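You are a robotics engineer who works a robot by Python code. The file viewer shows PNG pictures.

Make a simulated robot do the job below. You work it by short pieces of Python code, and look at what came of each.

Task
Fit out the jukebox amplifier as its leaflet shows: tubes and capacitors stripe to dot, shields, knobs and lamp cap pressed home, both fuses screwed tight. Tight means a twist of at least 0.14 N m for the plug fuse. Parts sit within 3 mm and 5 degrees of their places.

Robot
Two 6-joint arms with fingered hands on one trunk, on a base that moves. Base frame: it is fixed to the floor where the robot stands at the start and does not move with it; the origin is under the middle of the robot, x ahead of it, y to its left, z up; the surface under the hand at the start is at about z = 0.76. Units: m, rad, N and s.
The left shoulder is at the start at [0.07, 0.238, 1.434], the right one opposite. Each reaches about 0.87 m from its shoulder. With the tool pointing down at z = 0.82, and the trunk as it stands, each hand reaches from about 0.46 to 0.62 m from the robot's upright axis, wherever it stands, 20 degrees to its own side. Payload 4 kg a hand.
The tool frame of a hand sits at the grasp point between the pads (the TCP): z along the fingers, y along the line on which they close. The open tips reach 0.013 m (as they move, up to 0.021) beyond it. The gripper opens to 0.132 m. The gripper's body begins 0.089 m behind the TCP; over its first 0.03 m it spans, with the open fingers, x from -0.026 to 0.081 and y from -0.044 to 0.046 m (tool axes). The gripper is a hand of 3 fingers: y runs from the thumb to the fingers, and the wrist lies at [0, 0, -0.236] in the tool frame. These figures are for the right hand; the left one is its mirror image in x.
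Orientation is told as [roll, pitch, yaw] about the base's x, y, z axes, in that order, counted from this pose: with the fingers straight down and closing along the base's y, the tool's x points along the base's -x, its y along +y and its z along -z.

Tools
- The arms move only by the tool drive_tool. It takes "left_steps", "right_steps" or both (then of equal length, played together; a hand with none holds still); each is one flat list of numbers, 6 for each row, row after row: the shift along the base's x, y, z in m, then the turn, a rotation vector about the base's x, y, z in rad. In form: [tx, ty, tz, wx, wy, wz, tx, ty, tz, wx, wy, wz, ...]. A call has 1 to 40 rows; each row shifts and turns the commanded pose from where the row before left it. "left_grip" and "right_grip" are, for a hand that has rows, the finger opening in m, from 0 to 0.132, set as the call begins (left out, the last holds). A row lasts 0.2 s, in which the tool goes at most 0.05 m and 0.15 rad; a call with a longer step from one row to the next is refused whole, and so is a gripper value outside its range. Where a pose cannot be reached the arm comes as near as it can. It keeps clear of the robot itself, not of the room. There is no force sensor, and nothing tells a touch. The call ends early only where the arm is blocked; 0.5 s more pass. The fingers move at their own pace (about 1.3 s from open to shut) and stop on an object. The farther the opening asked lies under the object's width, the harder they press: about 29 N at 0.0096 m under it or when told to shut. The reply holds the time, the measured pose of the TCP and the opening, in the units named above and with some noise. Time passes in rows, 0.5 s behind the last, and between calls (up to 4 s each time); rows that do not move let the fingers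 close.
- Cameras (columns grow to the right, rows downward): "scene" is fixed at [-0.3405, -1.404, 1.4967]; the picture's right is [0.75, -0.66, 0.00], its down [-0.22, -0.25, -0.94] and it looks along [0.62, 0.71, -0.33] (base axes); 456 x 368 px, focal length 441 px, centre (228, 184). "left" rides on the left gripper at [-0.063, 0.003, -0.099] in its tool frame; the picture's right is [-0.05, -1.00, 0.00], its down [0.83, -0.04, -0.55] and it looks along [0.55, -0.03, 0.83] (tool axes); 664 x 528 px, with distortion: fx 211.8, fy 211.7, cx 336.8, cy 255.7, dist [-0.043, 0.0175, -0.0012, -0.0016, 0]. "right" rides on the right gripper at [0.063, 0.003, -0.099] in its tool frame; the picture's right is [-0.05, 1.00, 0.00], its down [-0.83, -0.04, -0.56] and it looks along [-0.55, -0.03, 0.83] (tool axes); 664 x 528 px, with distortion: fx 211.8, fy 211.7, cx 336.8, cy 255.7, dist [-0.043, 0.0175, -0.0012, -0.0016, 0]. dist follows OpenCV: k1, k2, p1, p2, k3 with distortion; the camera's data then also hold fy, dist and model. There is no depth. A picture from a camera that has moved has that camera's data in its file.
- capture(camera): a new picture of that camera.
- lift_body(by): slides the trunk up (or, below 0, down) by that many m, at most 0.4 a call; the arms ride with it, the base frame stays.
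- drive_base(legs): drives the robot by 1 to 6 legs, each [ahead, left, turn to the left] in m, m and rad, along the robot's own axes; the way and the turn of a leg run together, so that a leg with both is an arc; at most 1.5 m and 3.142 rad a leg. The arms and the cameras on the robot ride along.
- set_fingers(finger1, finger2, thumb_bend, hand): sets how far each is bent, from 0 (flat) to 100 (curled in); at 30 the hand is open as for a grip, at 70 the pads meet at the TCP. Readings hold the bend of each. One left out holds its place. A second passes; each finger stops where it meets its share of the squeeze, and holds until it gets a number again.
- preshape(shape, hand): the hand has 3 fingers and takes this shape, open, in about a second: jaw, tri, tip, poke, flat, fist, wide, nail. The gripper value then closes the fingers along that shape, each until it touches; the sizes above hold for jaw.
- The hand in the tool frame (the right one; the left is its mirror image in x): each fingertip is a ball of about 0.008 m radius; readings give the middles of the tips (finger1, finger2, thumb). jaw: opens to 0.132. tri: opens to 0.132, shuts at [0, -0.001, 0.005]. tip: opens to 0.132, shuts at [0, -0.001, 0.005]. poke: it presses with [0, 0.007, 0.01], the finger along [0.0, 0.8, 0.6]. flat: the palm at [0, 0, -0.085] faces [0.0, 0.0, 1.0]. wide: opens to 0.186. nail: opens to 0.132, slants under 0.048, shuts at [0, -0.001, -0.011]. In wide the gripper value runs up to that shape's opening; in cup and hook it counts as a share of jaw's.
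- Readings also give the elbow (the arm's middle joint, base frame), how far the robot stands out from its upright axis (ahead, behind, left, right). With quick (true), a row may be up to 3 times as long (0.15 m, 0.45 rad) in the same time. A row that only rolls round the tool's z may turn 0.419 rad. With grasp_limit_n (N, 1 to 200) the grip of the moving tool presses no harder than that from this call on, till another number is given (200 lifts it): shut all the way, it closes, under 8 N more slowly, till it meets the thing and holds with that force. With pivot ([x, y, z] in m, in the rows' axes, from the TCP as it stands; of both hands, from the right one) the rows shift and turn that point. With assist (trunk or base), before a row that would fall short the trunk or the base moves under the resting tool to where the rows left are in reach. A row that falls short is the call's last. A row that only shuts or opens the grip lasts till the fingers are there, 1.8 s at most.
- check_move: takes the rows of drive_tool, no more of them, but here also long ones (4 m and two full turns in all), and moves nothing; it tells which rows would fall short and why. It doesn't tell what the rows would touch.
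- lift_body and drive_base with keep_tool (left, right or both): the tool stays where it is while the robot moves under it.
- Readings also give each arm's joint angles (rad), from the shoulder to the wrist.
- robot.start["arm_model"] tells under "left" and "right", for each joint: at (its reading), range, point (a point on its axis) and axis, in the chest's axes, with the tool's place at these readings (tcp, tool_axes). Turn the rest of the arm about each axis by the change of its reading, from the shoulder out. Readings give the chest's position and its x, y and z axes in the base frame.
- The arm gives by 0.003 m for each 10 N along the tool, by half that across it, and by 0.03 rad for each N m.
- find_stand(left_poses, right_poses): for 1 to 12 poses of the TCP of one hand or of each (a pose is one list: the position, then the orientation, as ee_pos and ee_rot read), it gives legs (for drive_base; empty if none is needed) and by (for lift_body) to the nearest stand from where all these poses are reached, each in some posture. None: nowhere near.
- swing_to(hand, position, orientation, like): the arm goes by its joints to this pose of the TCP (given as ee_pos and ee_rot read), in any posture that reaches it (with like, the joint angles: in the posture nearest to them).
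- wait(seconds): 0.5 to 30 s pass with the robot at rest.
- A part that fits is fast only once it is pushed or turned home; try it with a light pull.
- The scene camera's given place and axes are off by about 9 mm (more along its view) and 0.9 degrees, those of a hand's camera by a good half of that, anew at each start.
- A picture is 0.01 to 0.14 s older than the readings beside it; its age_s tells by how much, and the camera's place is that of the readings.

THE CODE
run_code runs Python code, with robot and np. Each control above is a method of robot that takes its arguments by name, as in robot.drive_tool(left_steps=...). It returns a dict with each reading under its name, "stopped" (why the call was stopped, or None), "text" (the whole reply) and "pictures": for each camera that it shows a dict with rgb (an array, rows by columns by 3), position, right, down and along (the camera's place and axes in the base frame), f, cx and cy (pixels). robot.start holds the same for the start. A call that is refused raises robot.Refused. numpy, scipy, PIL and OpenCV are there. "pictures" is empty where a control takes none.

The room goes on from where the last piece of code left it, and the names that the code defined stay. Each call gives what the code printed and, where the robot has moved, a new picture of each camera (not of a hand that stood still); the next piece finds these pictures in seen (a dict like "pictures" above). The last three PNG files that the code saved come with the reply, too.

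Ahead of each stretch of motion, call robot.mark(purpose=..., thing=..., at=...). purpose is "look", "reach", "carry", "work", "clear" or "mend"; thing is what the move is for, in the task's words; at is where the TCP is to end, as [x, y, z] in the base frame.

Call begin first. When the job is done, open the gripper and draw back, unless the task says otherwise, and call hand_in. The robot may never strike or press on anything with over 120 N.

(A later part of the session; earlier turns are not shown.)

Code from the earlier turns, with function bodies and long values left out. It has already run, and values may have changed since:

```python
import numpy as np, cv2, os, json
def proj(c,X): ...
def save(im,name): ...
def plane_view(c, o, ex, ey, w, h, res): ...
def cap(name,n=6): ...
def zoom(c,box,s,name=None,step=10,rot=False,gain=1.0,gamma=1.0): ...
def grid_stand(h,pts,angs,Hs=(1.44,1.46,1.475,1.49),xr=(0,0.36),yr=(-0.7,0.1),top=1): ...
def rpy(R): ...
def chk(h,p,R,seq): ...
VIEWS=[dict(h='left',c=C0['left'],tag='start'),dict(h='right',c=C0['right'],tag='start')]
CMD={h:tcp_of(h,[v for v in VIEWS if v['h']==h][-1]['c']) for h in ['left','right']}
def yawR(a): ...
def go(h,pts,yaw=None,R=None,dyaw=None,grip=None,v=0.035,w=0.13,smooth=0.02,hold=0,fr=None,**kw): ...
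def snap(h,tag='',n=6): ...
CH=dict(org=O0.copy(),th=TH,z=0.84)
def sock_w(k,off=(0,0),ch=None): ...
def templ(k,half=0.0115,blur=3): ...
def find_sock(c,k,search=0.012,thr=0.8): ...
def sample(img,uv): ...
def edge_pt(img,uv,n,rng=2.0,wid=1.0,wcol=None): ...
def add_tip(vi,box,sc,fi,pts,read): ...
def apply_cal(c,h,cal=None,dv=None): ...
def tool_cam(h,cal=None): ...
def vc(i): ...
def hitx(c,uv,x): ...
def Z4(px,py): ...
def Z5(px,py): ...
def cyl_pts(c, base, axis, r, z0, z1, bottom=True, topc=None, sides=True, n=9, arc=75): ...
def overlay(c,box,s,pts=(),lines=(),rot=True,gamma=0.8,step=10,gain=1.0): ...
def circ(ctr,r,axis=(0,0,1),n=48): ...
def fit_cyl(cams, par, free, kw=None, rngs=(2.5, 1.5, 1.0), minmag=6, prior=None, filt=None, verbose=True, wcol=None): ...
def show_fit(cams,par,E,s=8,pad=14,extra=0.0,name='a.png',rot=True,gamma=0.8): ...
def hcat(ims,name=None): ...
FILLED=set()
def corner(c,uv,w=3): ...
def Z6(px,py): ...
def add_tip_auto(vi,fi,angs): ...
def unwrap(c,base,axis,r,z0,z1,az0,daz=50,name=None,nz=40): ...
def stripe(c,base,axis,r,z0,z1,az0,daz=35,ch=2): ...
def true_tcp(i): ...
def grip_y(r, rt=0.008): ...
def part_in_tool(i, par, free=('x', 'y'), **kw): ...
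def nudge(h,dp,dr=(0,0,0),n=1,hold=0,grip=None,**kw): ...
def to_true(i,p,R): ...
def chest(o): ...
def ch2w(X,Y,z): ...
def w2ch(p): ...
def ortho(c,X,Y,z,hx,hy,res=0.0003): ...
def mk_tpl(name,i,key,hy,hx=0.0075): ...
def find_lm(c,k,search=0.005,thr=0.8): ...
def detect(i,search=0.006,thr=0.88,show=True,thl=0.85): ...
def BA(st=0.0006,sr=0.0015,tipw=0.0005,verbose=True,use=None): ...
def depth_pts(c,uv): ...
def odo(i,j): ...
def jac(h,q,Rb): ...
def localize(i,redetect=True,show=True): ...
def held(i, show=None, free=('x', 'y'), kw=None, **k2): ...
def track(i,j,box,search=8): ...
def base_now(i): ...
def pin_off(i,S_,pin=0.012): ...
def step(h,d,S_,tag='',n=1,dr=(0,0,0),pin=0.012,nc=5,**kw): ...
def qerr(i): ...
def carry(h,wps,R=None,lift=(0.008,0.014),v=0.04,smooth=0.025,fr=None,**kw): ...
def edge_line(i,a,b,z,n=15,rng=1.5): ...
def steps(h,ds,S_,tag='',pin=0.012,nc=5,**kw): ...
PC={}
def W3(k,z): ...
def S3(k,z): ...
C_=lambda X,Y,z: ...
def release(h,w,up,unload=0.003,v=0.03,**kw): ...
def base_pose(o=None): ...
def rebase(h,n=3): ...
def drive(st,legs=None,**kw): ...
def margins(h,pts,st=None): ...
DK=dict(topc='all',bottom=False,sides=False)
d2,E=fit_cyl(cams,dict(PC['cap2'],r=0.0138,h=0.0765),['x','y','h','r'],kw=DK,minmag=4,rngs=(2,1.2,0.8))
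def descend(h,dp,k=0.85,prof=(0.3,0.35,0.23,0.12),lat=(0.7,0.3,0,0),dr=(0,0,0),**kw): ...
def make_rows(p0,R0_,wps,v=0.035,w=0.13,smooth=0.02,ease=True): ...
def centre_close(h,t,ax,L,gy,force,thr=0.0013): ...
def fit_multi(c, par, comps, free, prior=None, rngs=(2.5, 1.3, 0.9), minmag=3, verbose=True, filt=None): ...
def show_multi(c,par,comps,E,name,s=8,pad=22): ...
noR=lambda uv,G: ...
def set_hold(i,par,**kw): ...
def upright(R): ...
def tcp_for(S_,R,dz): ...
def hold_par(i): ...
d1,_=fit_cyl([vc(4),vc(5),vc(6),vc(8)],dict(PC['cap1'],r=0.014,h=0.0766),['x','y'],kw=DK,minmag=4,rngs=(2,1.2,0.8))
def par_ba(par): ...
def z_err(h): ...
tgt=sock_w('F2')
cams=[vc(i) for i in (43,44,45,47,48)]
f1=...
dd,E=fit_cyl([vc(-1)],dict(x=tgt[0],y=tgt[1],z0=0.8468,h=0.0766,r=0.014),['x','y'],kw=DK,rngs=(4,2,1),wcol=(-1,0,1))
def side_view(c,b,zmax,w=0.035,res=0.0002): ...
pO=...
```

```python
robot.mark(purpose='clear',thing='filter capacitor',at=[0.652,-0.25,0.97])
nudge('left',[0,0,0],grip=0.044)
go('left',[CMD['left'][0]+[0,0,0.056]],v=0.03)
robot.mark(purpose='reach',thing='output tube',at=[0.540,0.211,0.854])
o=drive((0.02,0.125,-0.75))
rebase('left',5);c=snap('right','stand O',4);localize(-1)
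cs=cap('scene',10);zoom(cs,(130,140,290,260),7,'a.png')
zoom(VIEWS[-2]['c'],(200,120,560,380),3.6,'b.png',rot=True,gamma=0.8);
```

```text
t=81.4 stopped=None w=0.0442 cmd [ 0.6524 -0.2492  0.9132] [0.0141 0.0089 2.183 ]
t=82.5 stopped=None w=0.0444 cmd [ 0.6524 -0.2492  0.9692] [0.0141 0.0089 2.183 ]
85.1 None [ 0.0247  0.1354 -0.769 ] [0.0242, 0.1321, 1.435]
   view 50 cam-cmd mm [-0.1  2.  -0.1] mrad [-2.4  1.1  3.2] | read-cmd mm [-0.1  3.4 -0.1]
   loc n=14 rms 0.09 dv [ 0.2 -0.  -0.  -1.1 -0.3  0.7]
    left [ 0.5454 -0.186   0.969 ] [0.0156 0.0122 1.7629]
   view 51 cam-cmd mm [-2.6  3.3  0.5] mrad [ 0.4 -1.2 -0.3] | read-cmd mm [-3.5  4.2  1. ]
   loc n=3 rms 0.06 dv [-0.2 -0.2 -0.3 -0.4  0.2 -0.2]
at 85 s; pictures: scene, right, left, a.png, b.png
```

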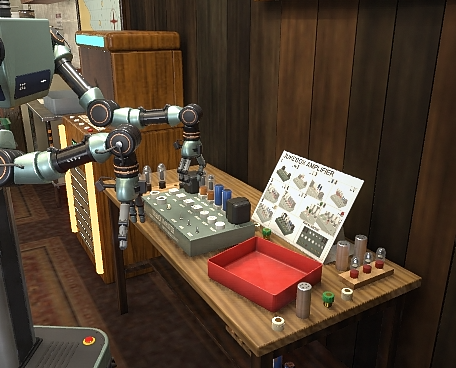

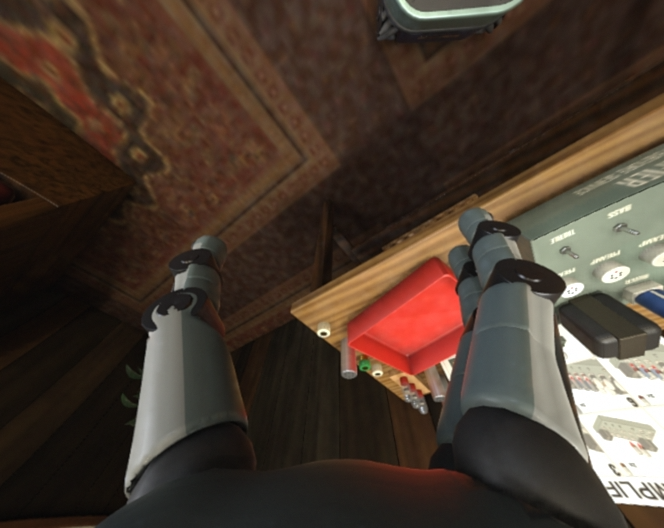

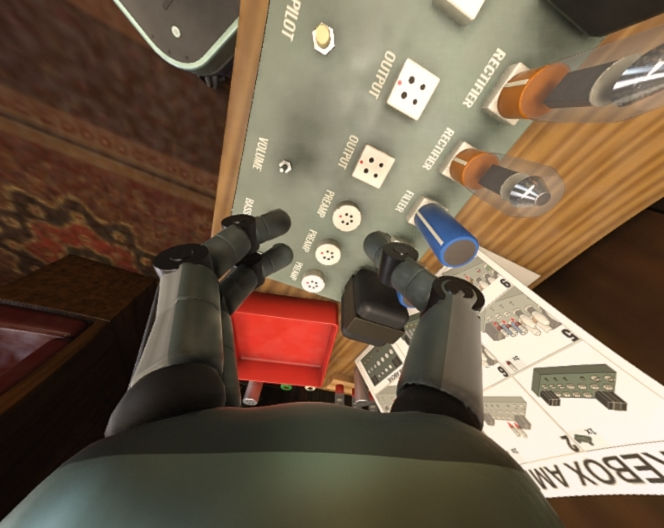

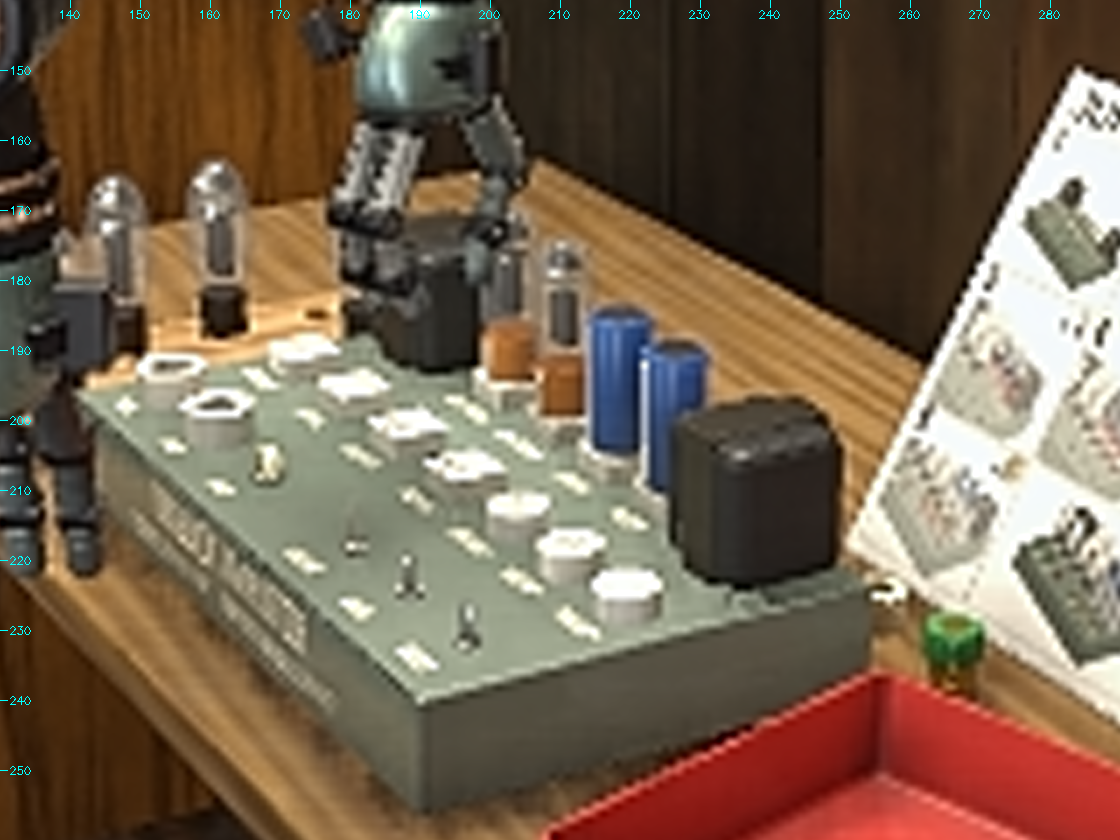

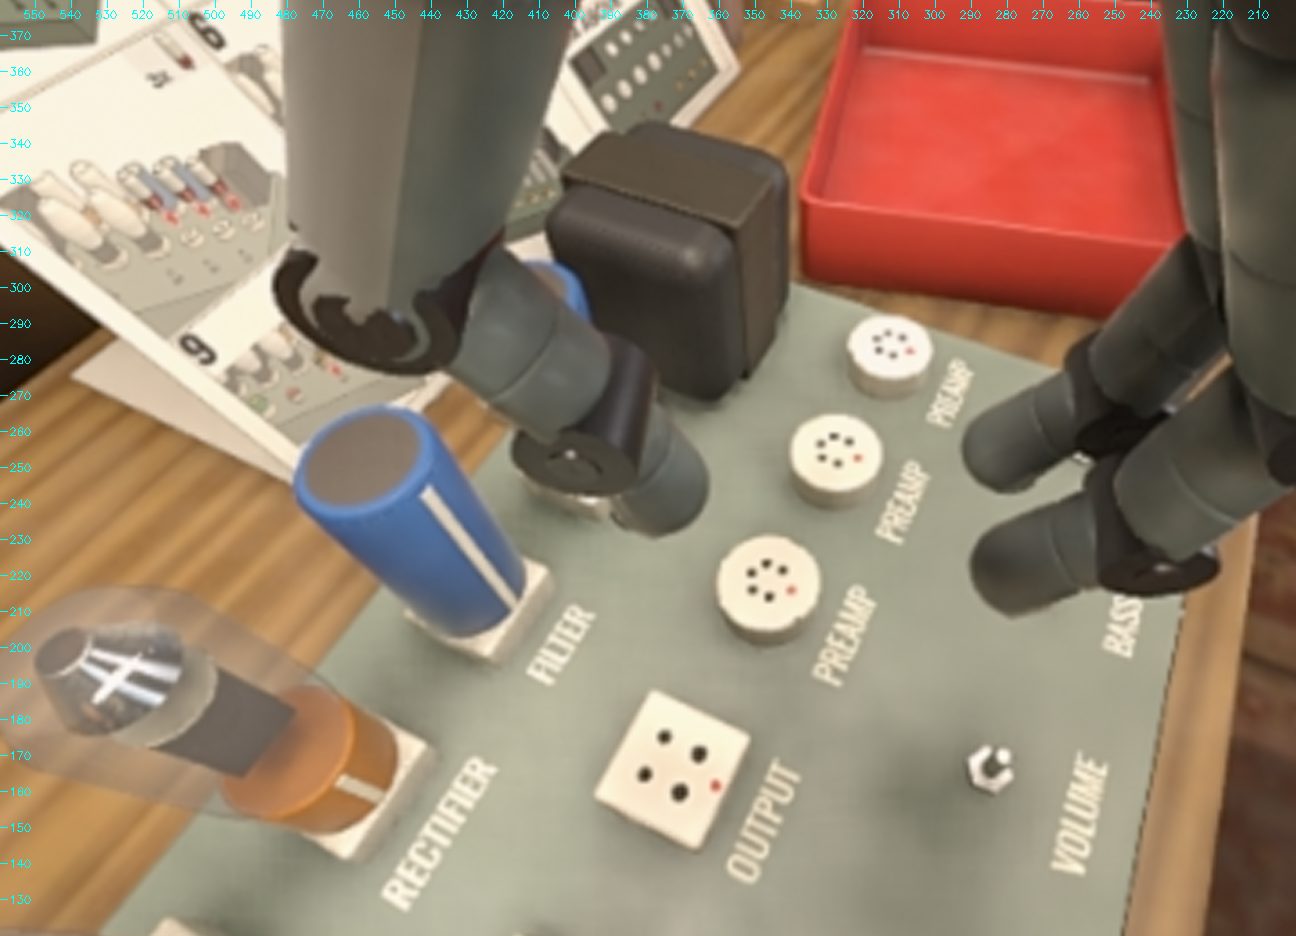

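```python
USE=[0,1,2,3,4,5,6,7,13,25,29,34,40,43,50,51]
BA(verbose=False,use=USE)
yawO=CH['th']+np.pi-np.radians(45);RO=yawR(yawO)
seq=[C_(-60,200,0.96),W3('o_fr',0.94),W3('o_fr',0.853),W3('o_fr',0.955),C_(-10,100,0.955),S3('O4',0.955),S3('O4',0.913),S3('O4',0.99),W3('o3l',0.94),W3('o3l',0.853),W3('o3l',0.95),S3('O3',0.955),S3('O3',0.99),W3('o2l',0.94),W3('o2l',0.853),W3('o2l',0.95),C_(-20,250,0.955),S3('O2',0.955),S3('O2',0.99),W3('o_br',0.94),W3('o_br',0.853),W3('o_br',0.95),S3('O1',0.955),S3('O1',0.99)]
localize(50,False);CMD['left']=true_tcp(50)
print(chk('left',*CMD['left'],[(p,RO) for p in seq]));margins('left',seq)
OL=0.073
g=np.array(W3('o_fr',0.7807+OL))-RO@[0,0.001,0]
o=go('left',[C_(-70,220,0.96),g+[0,0,0.09],g+[0,0,0.05]],R=RO,grip=0.06,v=0.045,fr=[0.8,1,1])
c=snap('left','hover o_fr');localize(-1)
pp,E,t=part_in_tool(-1,PC['o_fr'],minmag=4,rngs=(5,2,1));print(pp,(t*1e3).round(1))
show_fit([vc(-1)],pp,E,name='a.png',s=5,pad=60,extra=0.09);
```

```text
calL [ 6.   3.2 -9.8 -1.8  5.9 -7.2] sd [0.2 0.2 0.5 0.8 0.8 0.9]
calR [ -2.3  -0.4   0.3  -8.8   5.6 -10.3] sd [0.3 0.4 0.5 1.9 1.4 1.3]
th -9.88 z 0.8469 0.831 rt 0.0082 tip rms [np.float64(0.54), np.float64(0.25)]
{'R1': (81.5, 77.6), 'R2': (81.4, 14.5), 'F1': (81.3, -47.6), 'F2': (81.4, -107.7), 'O1': (-3.6, 182.9), 'O2': (-3.6, 112.8), 'O3': (-3.7, 42.6), 'O4': (-3.7, -27.5), 'P1': (-3.6, -90.7), 'P2': (-3.6, -147.8), 'P3': (-3.7, -204.9)}
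   loc n=14 rms 0.06 dv [ 0.2  0.4  0.1 -0.5 -0.2  0.4]
every row is in reach
[[ 0.16  0.26  0.4   0.22  0.21  0.21  0.19  0.2   0.15  0.31  0.12  0.27  0.17  0.25  0.33  0.24  0.26  0.22  0.12  0.31  0.14  0.32  0.21  0.12]
 [ 0.07 -0.4  -0.32 -0.41  0.38  0.67  0.7   0.67 -0.38 -0.22 -0.41  0.5   0.52 -0.04  0.07 -0.05  0.08  0.37  0.39  0.4   0.52  0.39  0.25  0.27]
 [ 0.35  0.88  0.61  0.95  0.1  -0.12 -0.11 -0.12  1.1   0.78  1.15 -0.01 -0.01  0.9   0.7   0.93  0.53  0.14  0.15  0.62  0.52  0.64  0.32  0.34]
 [ 1.79  1.97  1.71  2.01  1.41  0.94  0.77  1.05  1.71  1.44  1.73  1.22  1.31  1.42  1.12  1.44  1.68  1.41  1.49  1.07  0.65  1.1   1.54  1.62]
 [ 1.85  1.44  1.37  1.44  1.79  1.62  1.47  1.73  1.25  1.26  1.23  1.73  1.83  1.44  1.3   1.45  1.74  1.79  1.89  1.55  1.27  1.58  1.8   1.89]]
t=88.6 stopped=None w=0.0593 cmd [0.5409 0.2118 0.9037] [0.     0.     2.1838]
   view 52 cam-cmd mm [ 0.9 -1.4 -0.9] mrad [-0.2 -1.3 -5.6] | read-cmd mm [-0.5 -0.9 -0.6]
   loc n=6 rms 0.07 dv [-0.6  0.2 -0.2 -0.1  0.1  0.5]
{'x': np.float64(0.5398995375684282), 'y': np.float64(0.21089103767048206), 'z0': 0.7807, 'h': 0.027, 'r': 0.0164} [ -1.1   1.  121.9]
at 89 s; pictures: scene, left, a.png
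```

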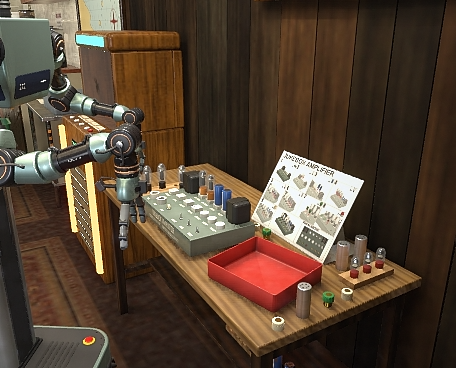

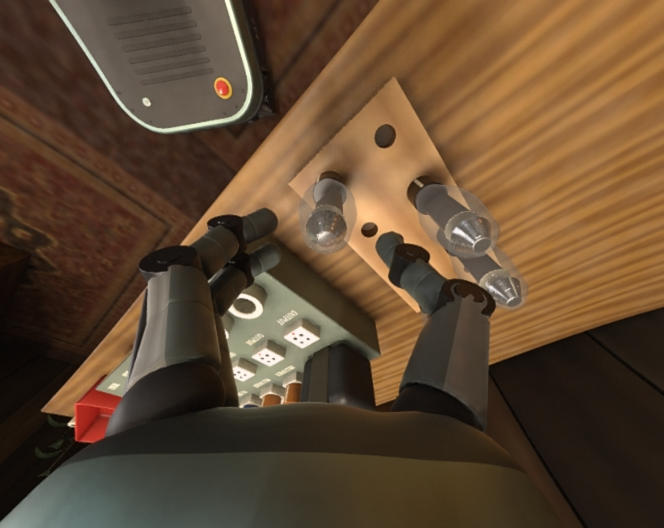

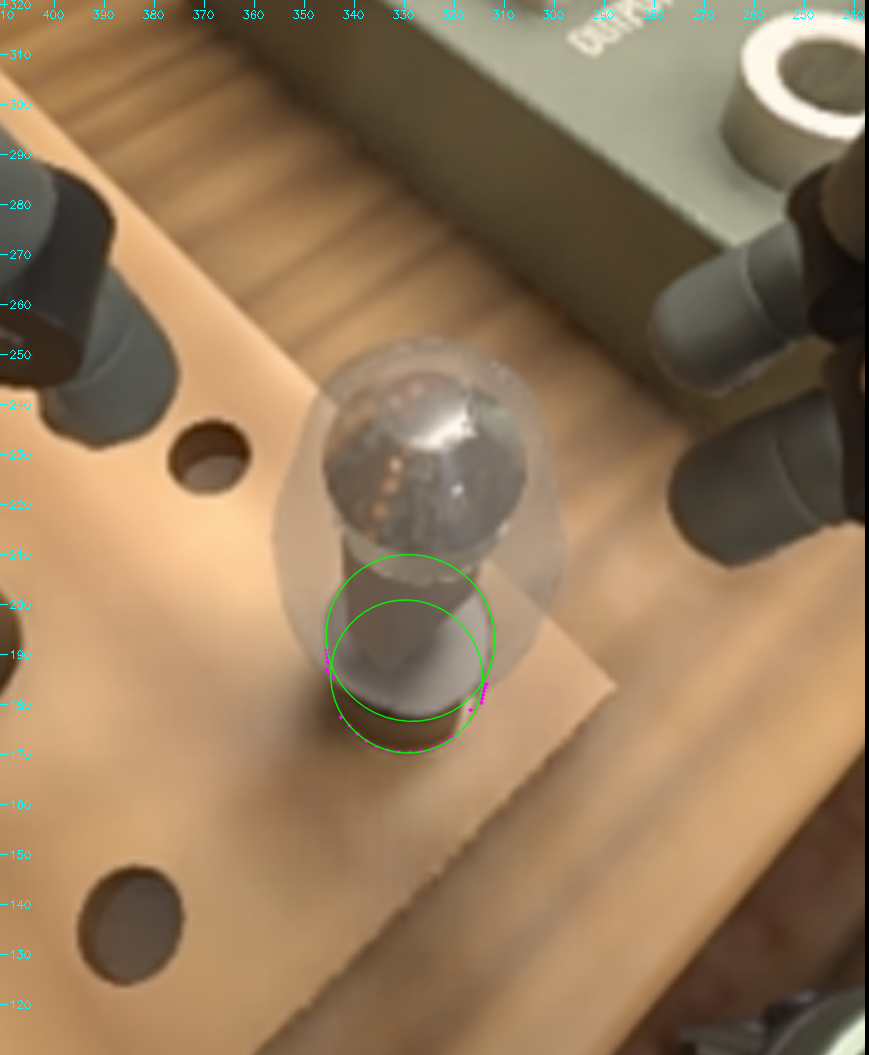

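```python
dp,dr=to_true(-1,np.array([PC['o_fr']['x'],PC['o_fr']['y'],0.7807+OL])-RO@[0,0.001,0],RO);print(dp*1e3)
o=descend('left',dp,k=0.6)
c=snap('left','pre o_fr');localize(-1)
pp,E,t=part_in_tool(-1,PC['o_fr'],minmag=4,rngs=(4,2,1));print(pp,(t*1e3).round(1))
b=np.array([pp['x'],pp['y'],pp['z0']]);c=vc(-1)
ls=[(proj(c,circ(b+[0,0,z],r_)),col) for z,r_,col in [(0,0.0164,(0,255,0)),(0.025,0.0164,(0,255,0)),(0.068,0.0225,(0,255,255)),(0.089,0.013,(255,255,0)),(0.102,0.0135,(255,0,255)),(0.1155,0.0055,(255,0,0))]]
hcat([overlay(c,(275,170,380,320),6,[],ls),overlay(c,(275,170,380,320),6,[],[])],'a.png');
```

```text
[ -0.27117696   1.23091128 -48.90634797]
t=89.9 stopped=None w=0.0593 cmd [0.5407 0.2126 0.8548] [0.     0.     2.1838]
   view 53 cam-cmd mm [ 1.5 -2.  -0.5] mrad [ 0.9 -1.2 -4.9] | read-cmd mm [ 1.   0.6 -1.1]
   loc n=3 rms 0.08 dv [-0.9  0.8 -0.6 -0.1  0.3 -0.4]
{'x': np.float64(0.5402487270564236), 'y': np.float64(0.21046034860713592), 'z0': 0.7807, 'h': 0.027, 'r': 0.0164} [ 0.2  1.5 73. ]
at 90 s; pictures: scene, left, a.png
```

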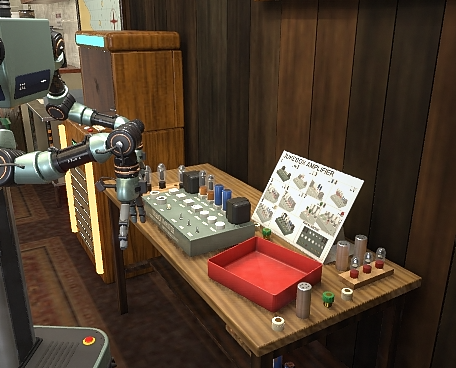

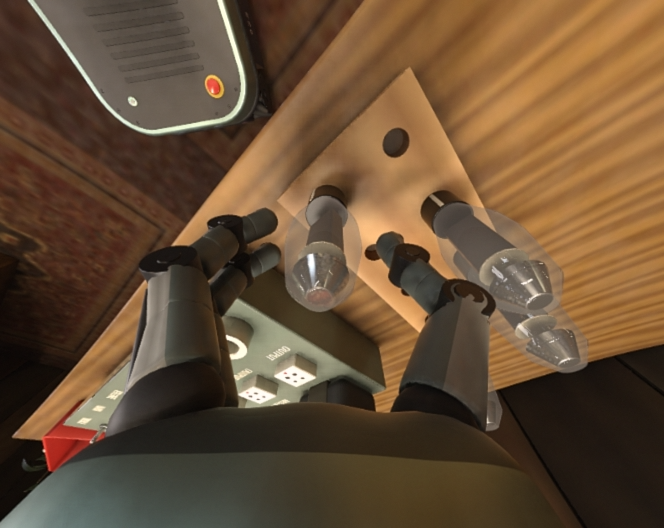

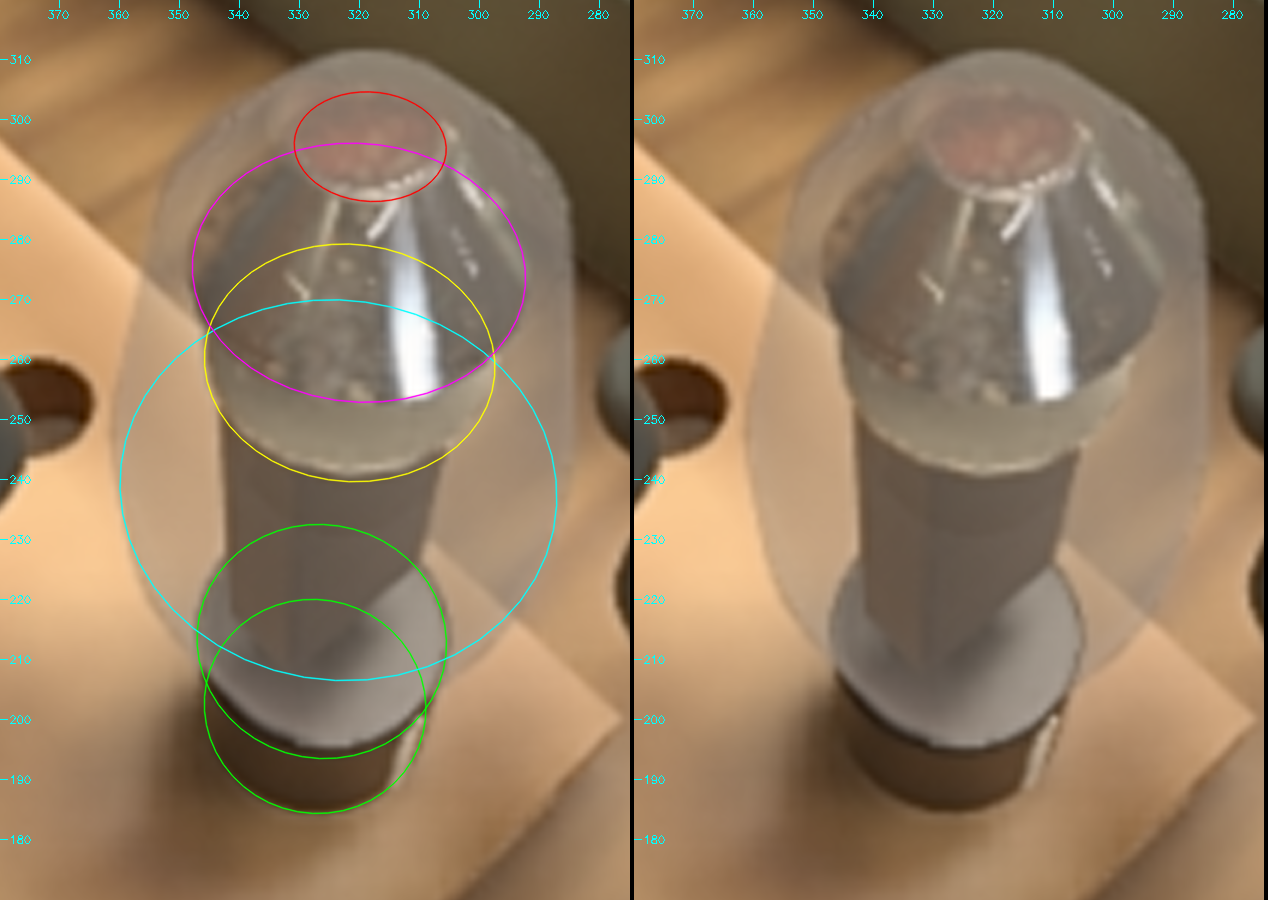

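```python
FK=dict(topc='front',bottom=False,sides=False)
j1,_=fit_cyl([vc(53)],dict(pp,r=0.0157,h=0.0265),['r','h'],kw=FK,rngs=(1.3,1,0.8))
j2,_=fit_cyl([vc(53)],dict(pp,r=0.0128,h=0.090),['r','h'],kw=FK,rngs=(1.5,1,0.8))
fit_cyl([vc(53)],j1,['x','y'],kw=FK,rngs=(1,));fit_cyl([vc(53)],j2,['x','y'],kw=FK,rngs=(1,))
OUTC=[(j1['r'],0,j1['h'],FK,0.15),(j2['r'],0,j2['h'],FK,0.15),(0.0164,0,0.02,dict(arc=55,sides=False),0.5)]
pq,E=fit_multi(vc(53),pp,OUTC,['x','y','tx','ty'],rngs=(1.3,1,0.8));print(pp)
o=centre_close('left',t,true_tcp(-1)[1].T@[0,0,1.],0.068,0.001,18)
c=snap('left','grip o_fr');localize(-1);GRIPV=len(VIEWS)-1;print(o['left_fingertips'])
def fit_out(i,par,free=('x','y','tx','ty'),name='a.png',rngs=(3,1.5,0.9)):
    p3,E=fit_multi(vc(i),par,OUTC,list(free),rngs=rngs)
    if name: show_multi(vc(i),p3,OUTC,E,name,s=7,pad=25)
    return p3
pp,E,t=part_in_tool(-1,PC['o_fr'],minmag=4,rngs=(4,2,1));p3=fit_out(-1,pp);set_hold(-1,p3)
```

```text
r=0.0156(0.2) h=0.0271(0.7) n [18] mad 0.13
r=0.0128(0.1) h=0.0900(0.3) n [16] mad 0.08
x=0.5401(0.1) y=0.2101(0.2) n [18] mad 0.24
x=0.5403(0.1) y=0.2105(0.1) n [17] mad 0.11
x=0.5402 y=0.2104 tx=0.0013 ty=0.0009 | t:-0.06(18) t:0.00(16) b:0.04(17)
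{'x': np.float64(0.5402487270564236), 'y': np.float64(0.21046034860713592), 'z0': 0.7807, 'h': 0.027, 'r': 0.0164}
   off at grip height [0.2 0.4]
t=91.6 stopped=None w=0.0376 cmd [0.5407 0.2126 0.8548] [0.     0.     2.1838]
   view 54 cam-cmd mm [ 1.8 -1.7 -0.6] mrad [ 0.9 -1.1 -4.4] | read-cmd mm [ 1.3  0.8 -1.2]
   loc n=3 rms 0.10 dv [-1.   0.6 -0.7 -0.3  0.3 -0.1]
[[-0.0119, 0.0277, 0.0049], [0.0117, 0.027, 0.0055], [-0.0004, -0.0256, 0.0047]]
x=0.5406 y=0.2111 tx=0.0018 ty=-0.0043 | t:-0.07(17) t:-0.02(19) b:0.01(17)
   hold [-0.19  1.09 72.83] [ 4.5 -0. ]
at 92 s; pictures: scene, left, a.png
```

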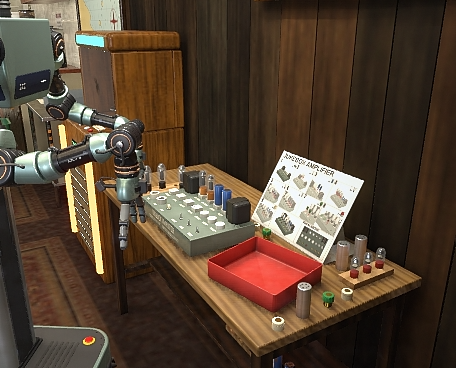

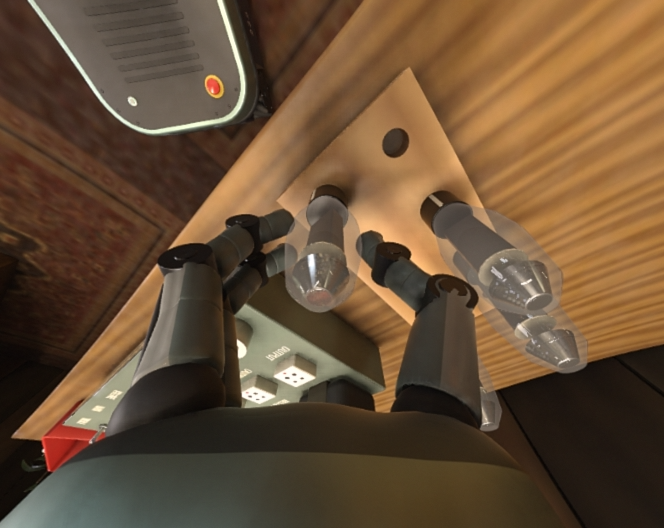

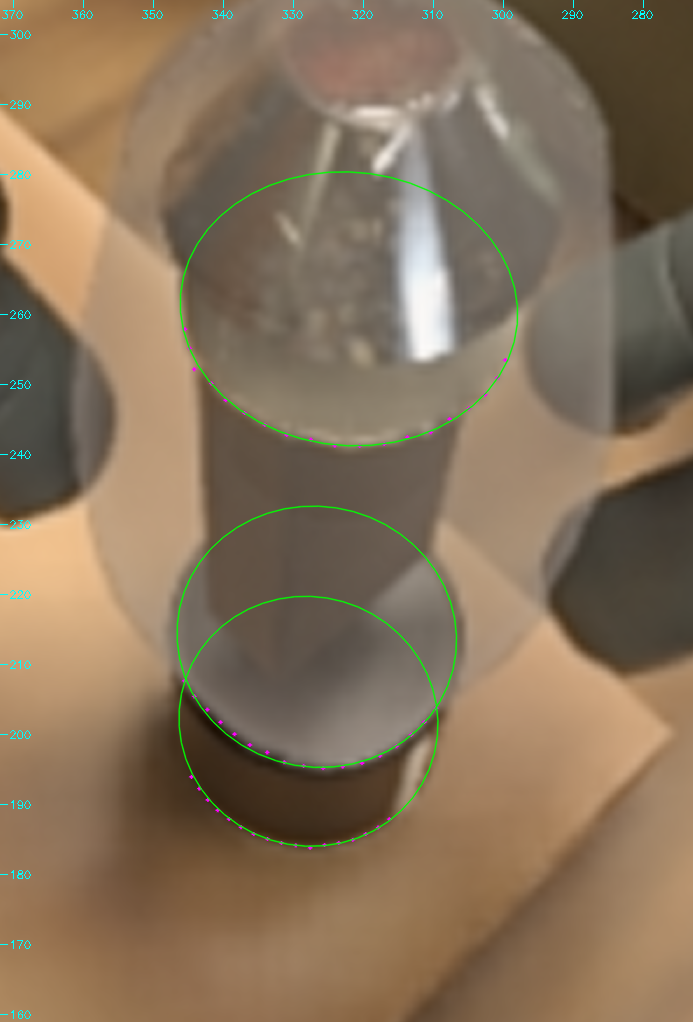

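```python
STR_REF=stripe(vc(53),*par_ba(pq),0.0168,0.003,0.02,170,daz=16)[0];print('stripe standing',STR_REF)
def to_socket(h,k,way,thing,off=(0,0,0),dz=0.020,zc=0.955,smooth=0.02,v=0.04):
    global tgt
    Rt=true_tcp(GRIPV)[1];Ru=upright(Rt);Rn=Ru@Rt.T@CMD[h][1]
    tgt=sock_w(k);hv=tcp_for(tgt,Ru,dz)-np.array(off)*1e-3
    robot.mark(purpose='carry',thing=thing,at=[float(hv[0]),float(hv[1]),float(hv[2]-dz)])
    p0=CMD[h][0]
    o=carry(h,[[p0[0],p0[1],zc]]+list(way)+[[hv[0],hv[1],zc],hv],R=Rn,smooth=smooth,v=v)
    snap(h,'hover '+k);localize(-1);print(o[h+'_fingertips'])
to_socket('left','O4',[C_(-20,150,0.957)],'output tube',off=(0.3,-0.5,-0.5))
p4=fit_out(-1,hold_par(-1),rngs=(1.6,1.1,0.9));set_hold(-1,p4);e,b=pin_off(-1,tgt)
print('stripe',stripe(vc(-1),*base_now(-1),0.0168,0.003,0.02,170,daz=16),track(GRIPV,-1,(305,238,340,256)))
```

```text
stripe standing 169.692888139595
t=95.7 stopped=None w=0.0364 cmd [ 0.5822 -0.1553  0.9403] [0.001  0.0046 2.1838]
   view 55 cam-cmd mm [ 0.4  0.  -1.4] mrad [ 2.8 -0.5 -4.5] | read-cmd mm [ 1.8  0.4 -1.7]
   loc n=9 rms 0.04 dv [ 0.6 -0.   0.4  0.9 -0.3  0.3]
[[-0.0118, 0.0273, 0.0049], [0.0122, 0.0266, 0.0055], [0.0003, -0.025, 0.004]]
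x=0.5832 y=-0.1565 tx=-0.0099 ty=0.0086 | t:0.01(18) t:-0.02(18) b:0.55(6)
   hold [ 0.94  0.79 72.83] [-10.7   1.4]
   base over socket 19.5 mm, pins off [ 1.71 -0.13] mm, tilt [-9.9  8.6] mrad
stripe (170.7270004917306, 36.597320556640625) [ 0.17 -0.67  0.77]
at 96 s; pictures: scene, left, a.png
```

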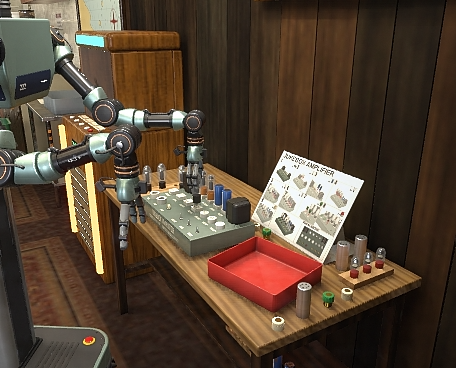

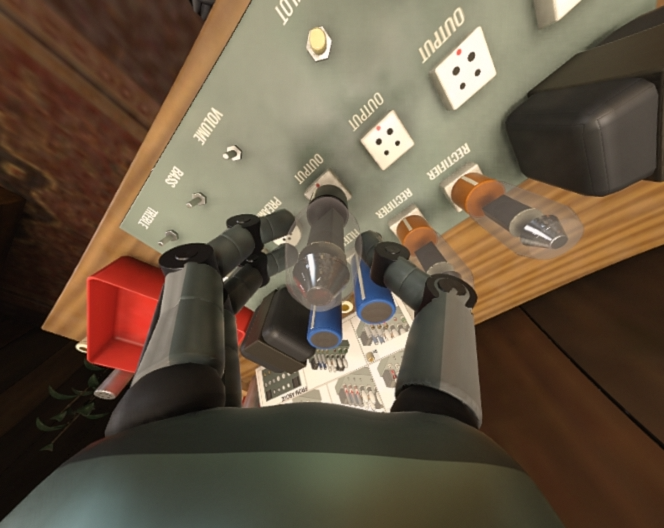

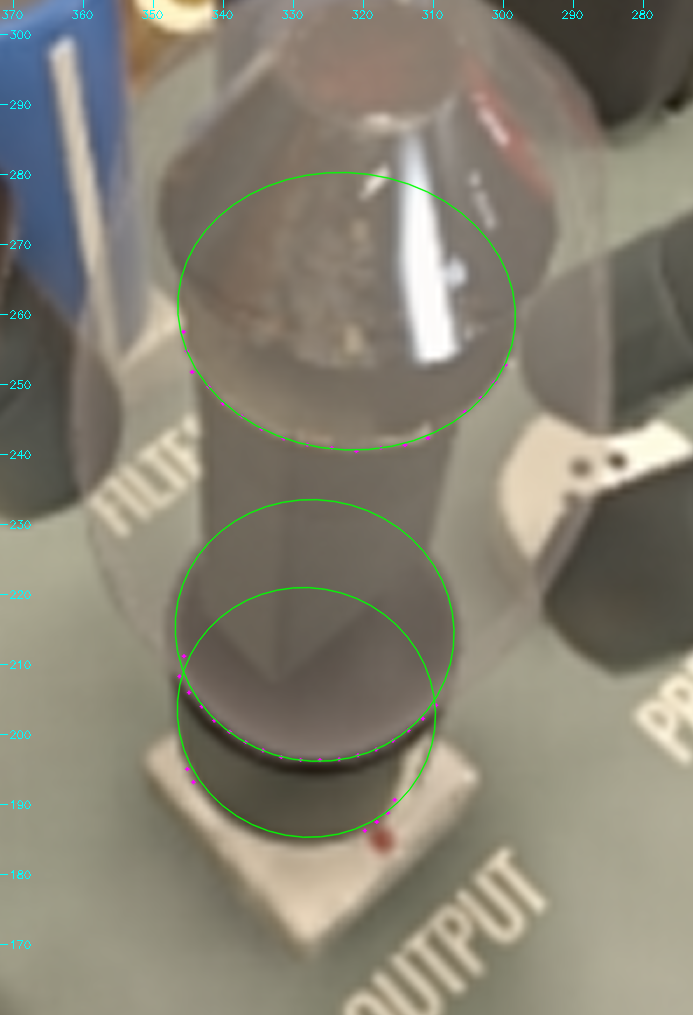

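```python
def prof_plot(ids,u,v0,v1,name='a.png',horiz=False):
    im=np.full((420,1100,3),255,np.uint8);cols=[(255,0,0),(0,0,255),(0,160,0),(0,0,0)]
    vs=np.arange(v0,v1,0.1)
    for i,col in zip(ids,cols):
        g=np.stack([np.stack([np.full_like(vs,u+d),vs][::-1 if horiz else 1],-1) for d in (-1.5,0,1.5)]);pr=sample(VIEWS[i]['c']['rgb'],g).mean((0,2))
        cv2.polylines(im,[np.c_[(vs-v0)/(v1-v0)*1100,410-pr*1.6].astype(np.int32)],False,col,1,cv2.LINE_AA)
    for v in range(int(v0),int(v1),2): x=int((v-v0)/(v1-v0)*1100);cv2.line(im,(x,400),(x,420),(0,0,0));cv2.putText(im,str(v),(x,395),0,0.35,(0,0,0))
    return im
save(np.vstack([prof_plot([53,54,55],327,178,214),prof_plot([53,54,55],214,300,352,horiz=True)]),'a.png')
```

```text
at 96 s; pictures: a.png
```

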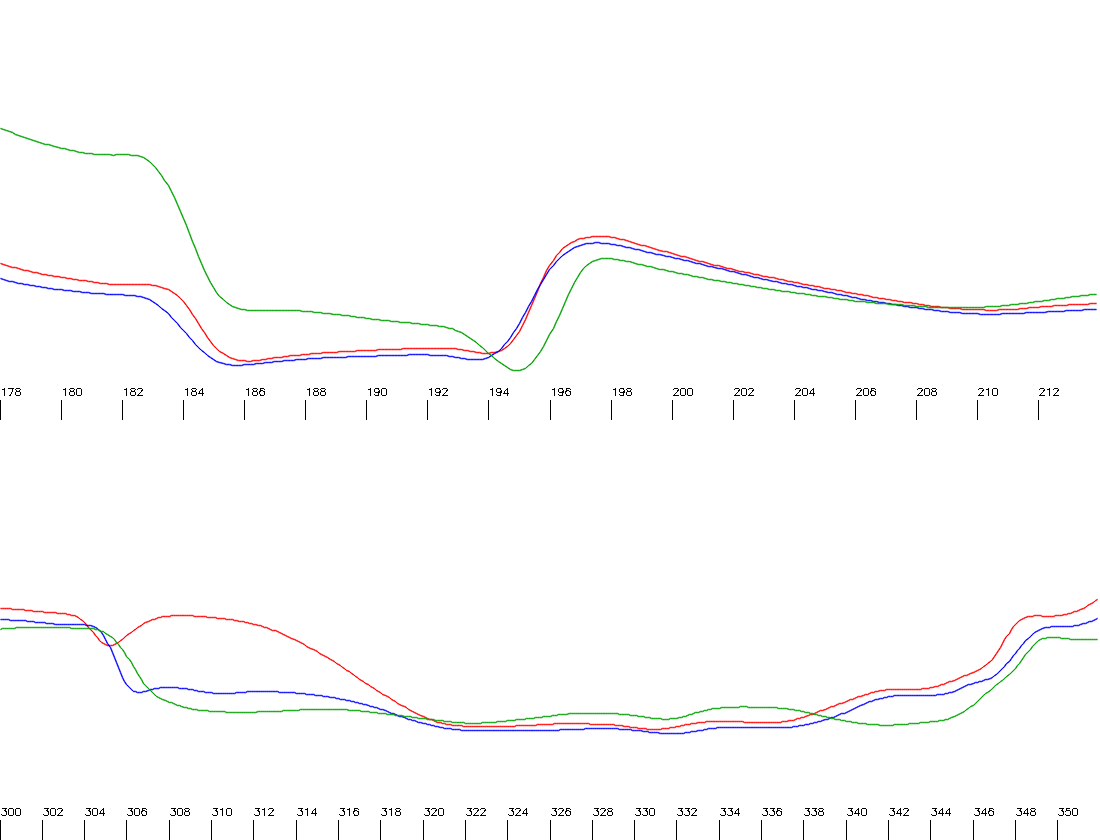

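```python
OUTC=[(j1['r'],0,j1['h'],FK,0.3),(j2['r'],0,j2['h'],FK,0.15),(0.0164,0,0.02,dict(arc=55,sides=False),0.3)]
p4=fit_out(-1,hold_par(-1),rngs=(2,1.5,1.3));set_hold(-1,p4);e,b=pin_off(-1,tgt)
def lower_to(h,e,b,zt=14.3,k=0.65,dr=(0,0,0)):
    dz=(b[2]-tgt[2])*1e3-zt
    return steps(h,[[-e[0]*1e3*k,-e[1]*1e3*k,-dz*0.55,*dr],[0,0,-dz*0.45]],tgt)
e,b=lower_to('left',e,b)
```

```text
x=0.5829 y=-0.1556 tx=-0.0066 ty=-0.0010 | t:-0.80(16) t:0.00(17) b:0.10(18)
   hold [ 0.03  0.51 72.83] [-1.   4.2]
   base over socket 19.5 mm, pins off [1.38 0.89] mm, tilt [-6.6 -1. ] mrad
t=96.7 stopped=None w=0.0366 cmd [ 0.5813 -0.1558  0.9351] [0.001  0.0046 2.1838]
   view 56 cam-cmd mm [ 1.2 -0.7 -1.7] mrad [ 4.6 -0.6 -5. ] | read-cmd mm [ 1.6 -0.4 -1. ]
   loc n=9 rms 0.05 dv [ 0.3 -0.4  1.  -0.1  0.2  0.8]
   moved [-0.37 -1.7  -4.83] [ 0.8  0.4 -0. ] true-cmd [ 1.52 -1.12 -0.68] [ 4.5 -0.4 -4.2]
   base over socket 14.6 mm, pins off [ 0.97 -0.74] mm, tilt [-6.2 -1.8] mrad
at 97 s; pictures: scene, left, a.png
```

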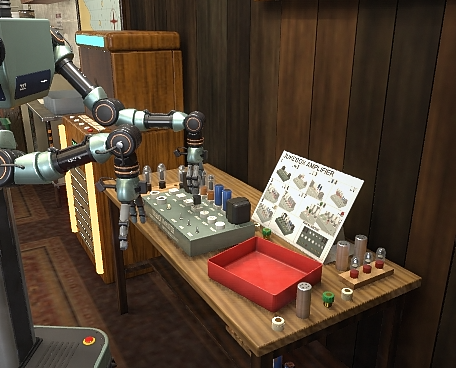

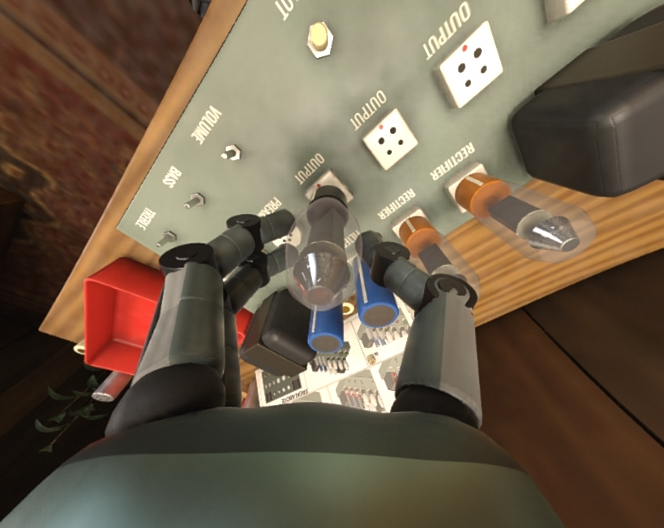

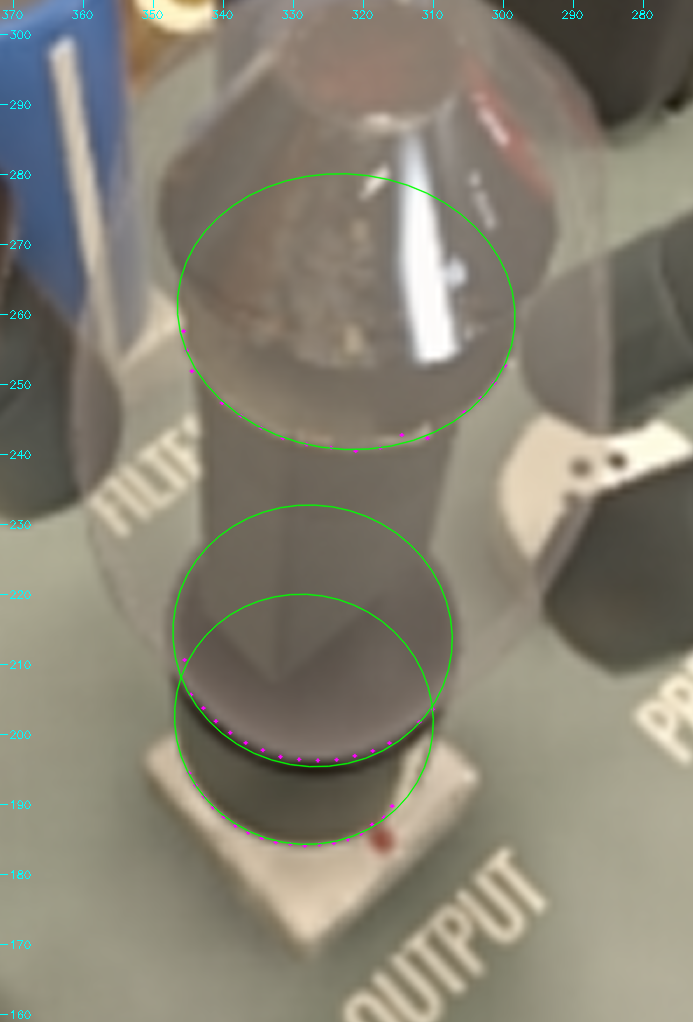

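```python
OUTC=[(j2['r'],0,j2['h'],FK,0.15),(0.0164,0,0.02,dict(arc=60,sides=False),0.2)]
def enter(h,e,b,zt=8.5,first=1.2):
    dz=(b[2]-tgt[2])*1e3-zt-first
    return steps(h,[[-e[0]*950,-e[1]*950,-first],[0,0,-dz/2],[0,0,-dz/2]],tgt)
z0_=z_err('left')
e,b=enter('left',e+[0.0001,-0.00015,0],b)
p5=fit_out(-1,hold_par(-1),rngs=(2,1.5,1.2));print((par_ba(p5)[0]-tgt)*1e3,'load',(z_err('left')-z0_)*1e3,track(55,-1,(305,238,340,256)))
```

```text
t=97.7 stopped=None w=0.0366 cmd [ 0.5802 -0.155   0.9289] [0.001  0.0046 2.1838]
   view 57 cam-cmd mm [ 1.9 -0.5 -1.5] mrad [ 5.8  0.7 -3.5] | read-cmd mm [ 1.4  0.8 -1.3]
   loc n=9 rms 0.04 dv [-0.7 -0.1 -0.3 -0.1  0.1 -0.6]
   moved [-1.26  1.31 -7.18] [1.2 1.2 0.1] true-cmd [ 1.28 -0.66 -1.73] [ 5.7  0.8 -4.1]
   base over socket 7.5 mm, pins off [-0.39  0.66] mm, tilt [-5. -3.] mrad
x=0.5814 y=-0.1566 tx=-0.0088 ty=0.0093 | t:0.00(17) b:0.00(17)
[-0.20503679 -0.10768666  7.45748186] load -1.042557727765847 [ 0.83 -0.67  0.89]
at 98 s; pictures: scene, left, a.png
```

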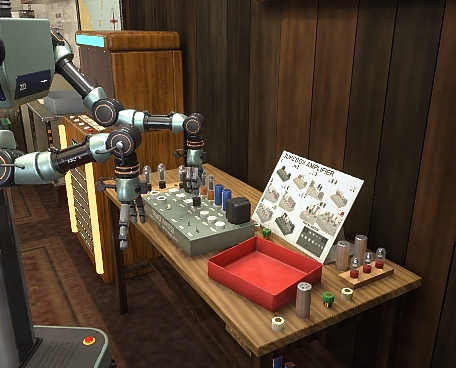

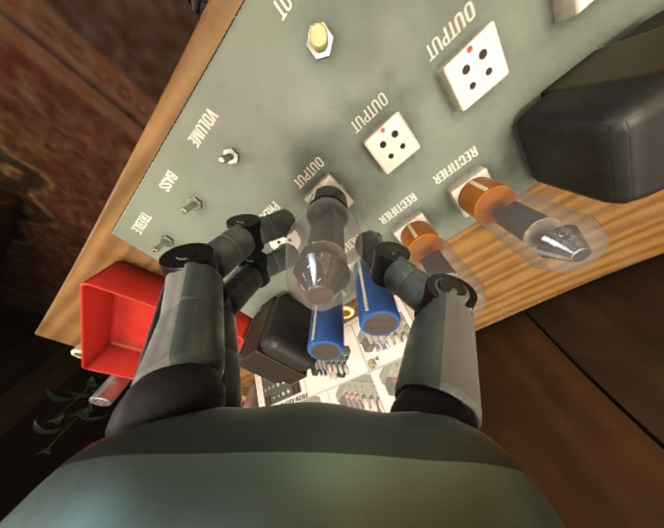

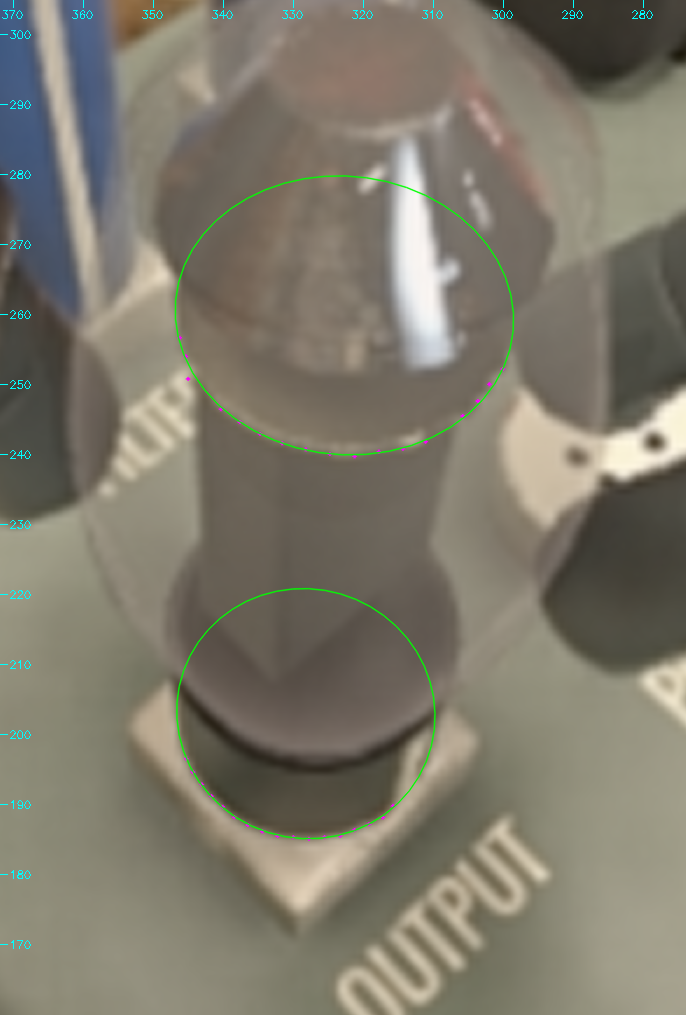

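```python
def press(h,b,thing,over=5.5,lat=(0,0)):
    p=CMD[h][0];d=(b[2]-tgt[2])*1e3
    robot.mark(purpose='work',thing=thing,at=[float(p[0]),float(p[1]),float(p[2]-d*1e-3)])
    d+=over;n=max(2,int(np.ceil(d/4.5)))
    return steps(h,[[lat[0]/n,lat[1]/n,-d/n]]*n,tgt)
e,b=press('left',b,'output tube',over=6.0)
p5=fit_out(-1,hold_par(-1),rngs=(2,1.5,1.2),name='b.png');print((par_ba(p5)[0]-tgt)*1e3,track(55,-1,(305,238,340,256)))
ze=z_err('left')*1e3
if b[2]-tgt[2]<0.0 and ze>2.5:
    e,b=steps('left',[[0,0,(ze+3.5)/2]]*2,tgt)
    p5=fit_out(-1,hold_par(-1),rngs=(2,1.5,1.2));print((par_ba(p5)[0]-tgt)*1e3,track(55,-1,(305,238,340,256)))
```

```text
t=98.6 stopped=None w=0.0369 cmd [ 0.5802 -0.155   0.9155] [0.001  0.0046 2.1838]
   view 58 cam-cmd mm [ 2.7 -1.2  2.6] mrad [ 1.2 -5.8 -4.7] | read-cmd mm [ 2.4 -1.4  2.9]
   loc n=9 rms 0.04 dv [-1.  -0.1  1.2  0.3  0.5  1. ]
   moved [ 0.46 -0.63 -7.98] [-4.1 -6.1  0.4] true-cmd [ 1.74 -1.29  3.75] [ 1.6 -5.3 -3.7]
   base over socket -0.5 mm, pins off [ 0.59 -0.32] mm, tilt [-11.1   1.1] mrad
x=0.5818 y=-0.1568 tx=0.0019 ty=0.0030 | t:-0.03(19) b:-0.00(17)
[ 0.12188539 -0.31307979 -0.51820638] [2.5  1.17 0.78]
t=99.5 stopped=None w=0.0371 cmd [ 0.5802 -0.155   0.9227] [0.001  0.0046 2.1838]
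   view 59 cam-cmd mm [ 1.4  0.2 -1.7] mrad [ 6.7 -0.8 -4.5] | read-cmd mm [ 1.4 -0.4 -1.7]
   loc n=9 rms 0.05 dv [ 0.1 -1.6 -1.1 -0.2  0.2  0.2]
   moved [-0.23 -0.03  0.78] [ 4.9  4.7 -0.6] true-cmd [ 1.52 -1.33 -2.72] [ 6.5 -0.6 -4.3]
   base over socket 0.3 mm, pins off [-0.03  0.07] mm, tilt [-6.5 -3.8] mrad
x=0.5816 y=-0.1567 tx=0.0007 ty=0.0051 | t:-0.03(19) b:-0.01(18)
[-0.03759018 -0.17585385  0.26319978] [2.33 0.   0.85]
at 99 s; pictures: scene, left, b.png, a.png
```

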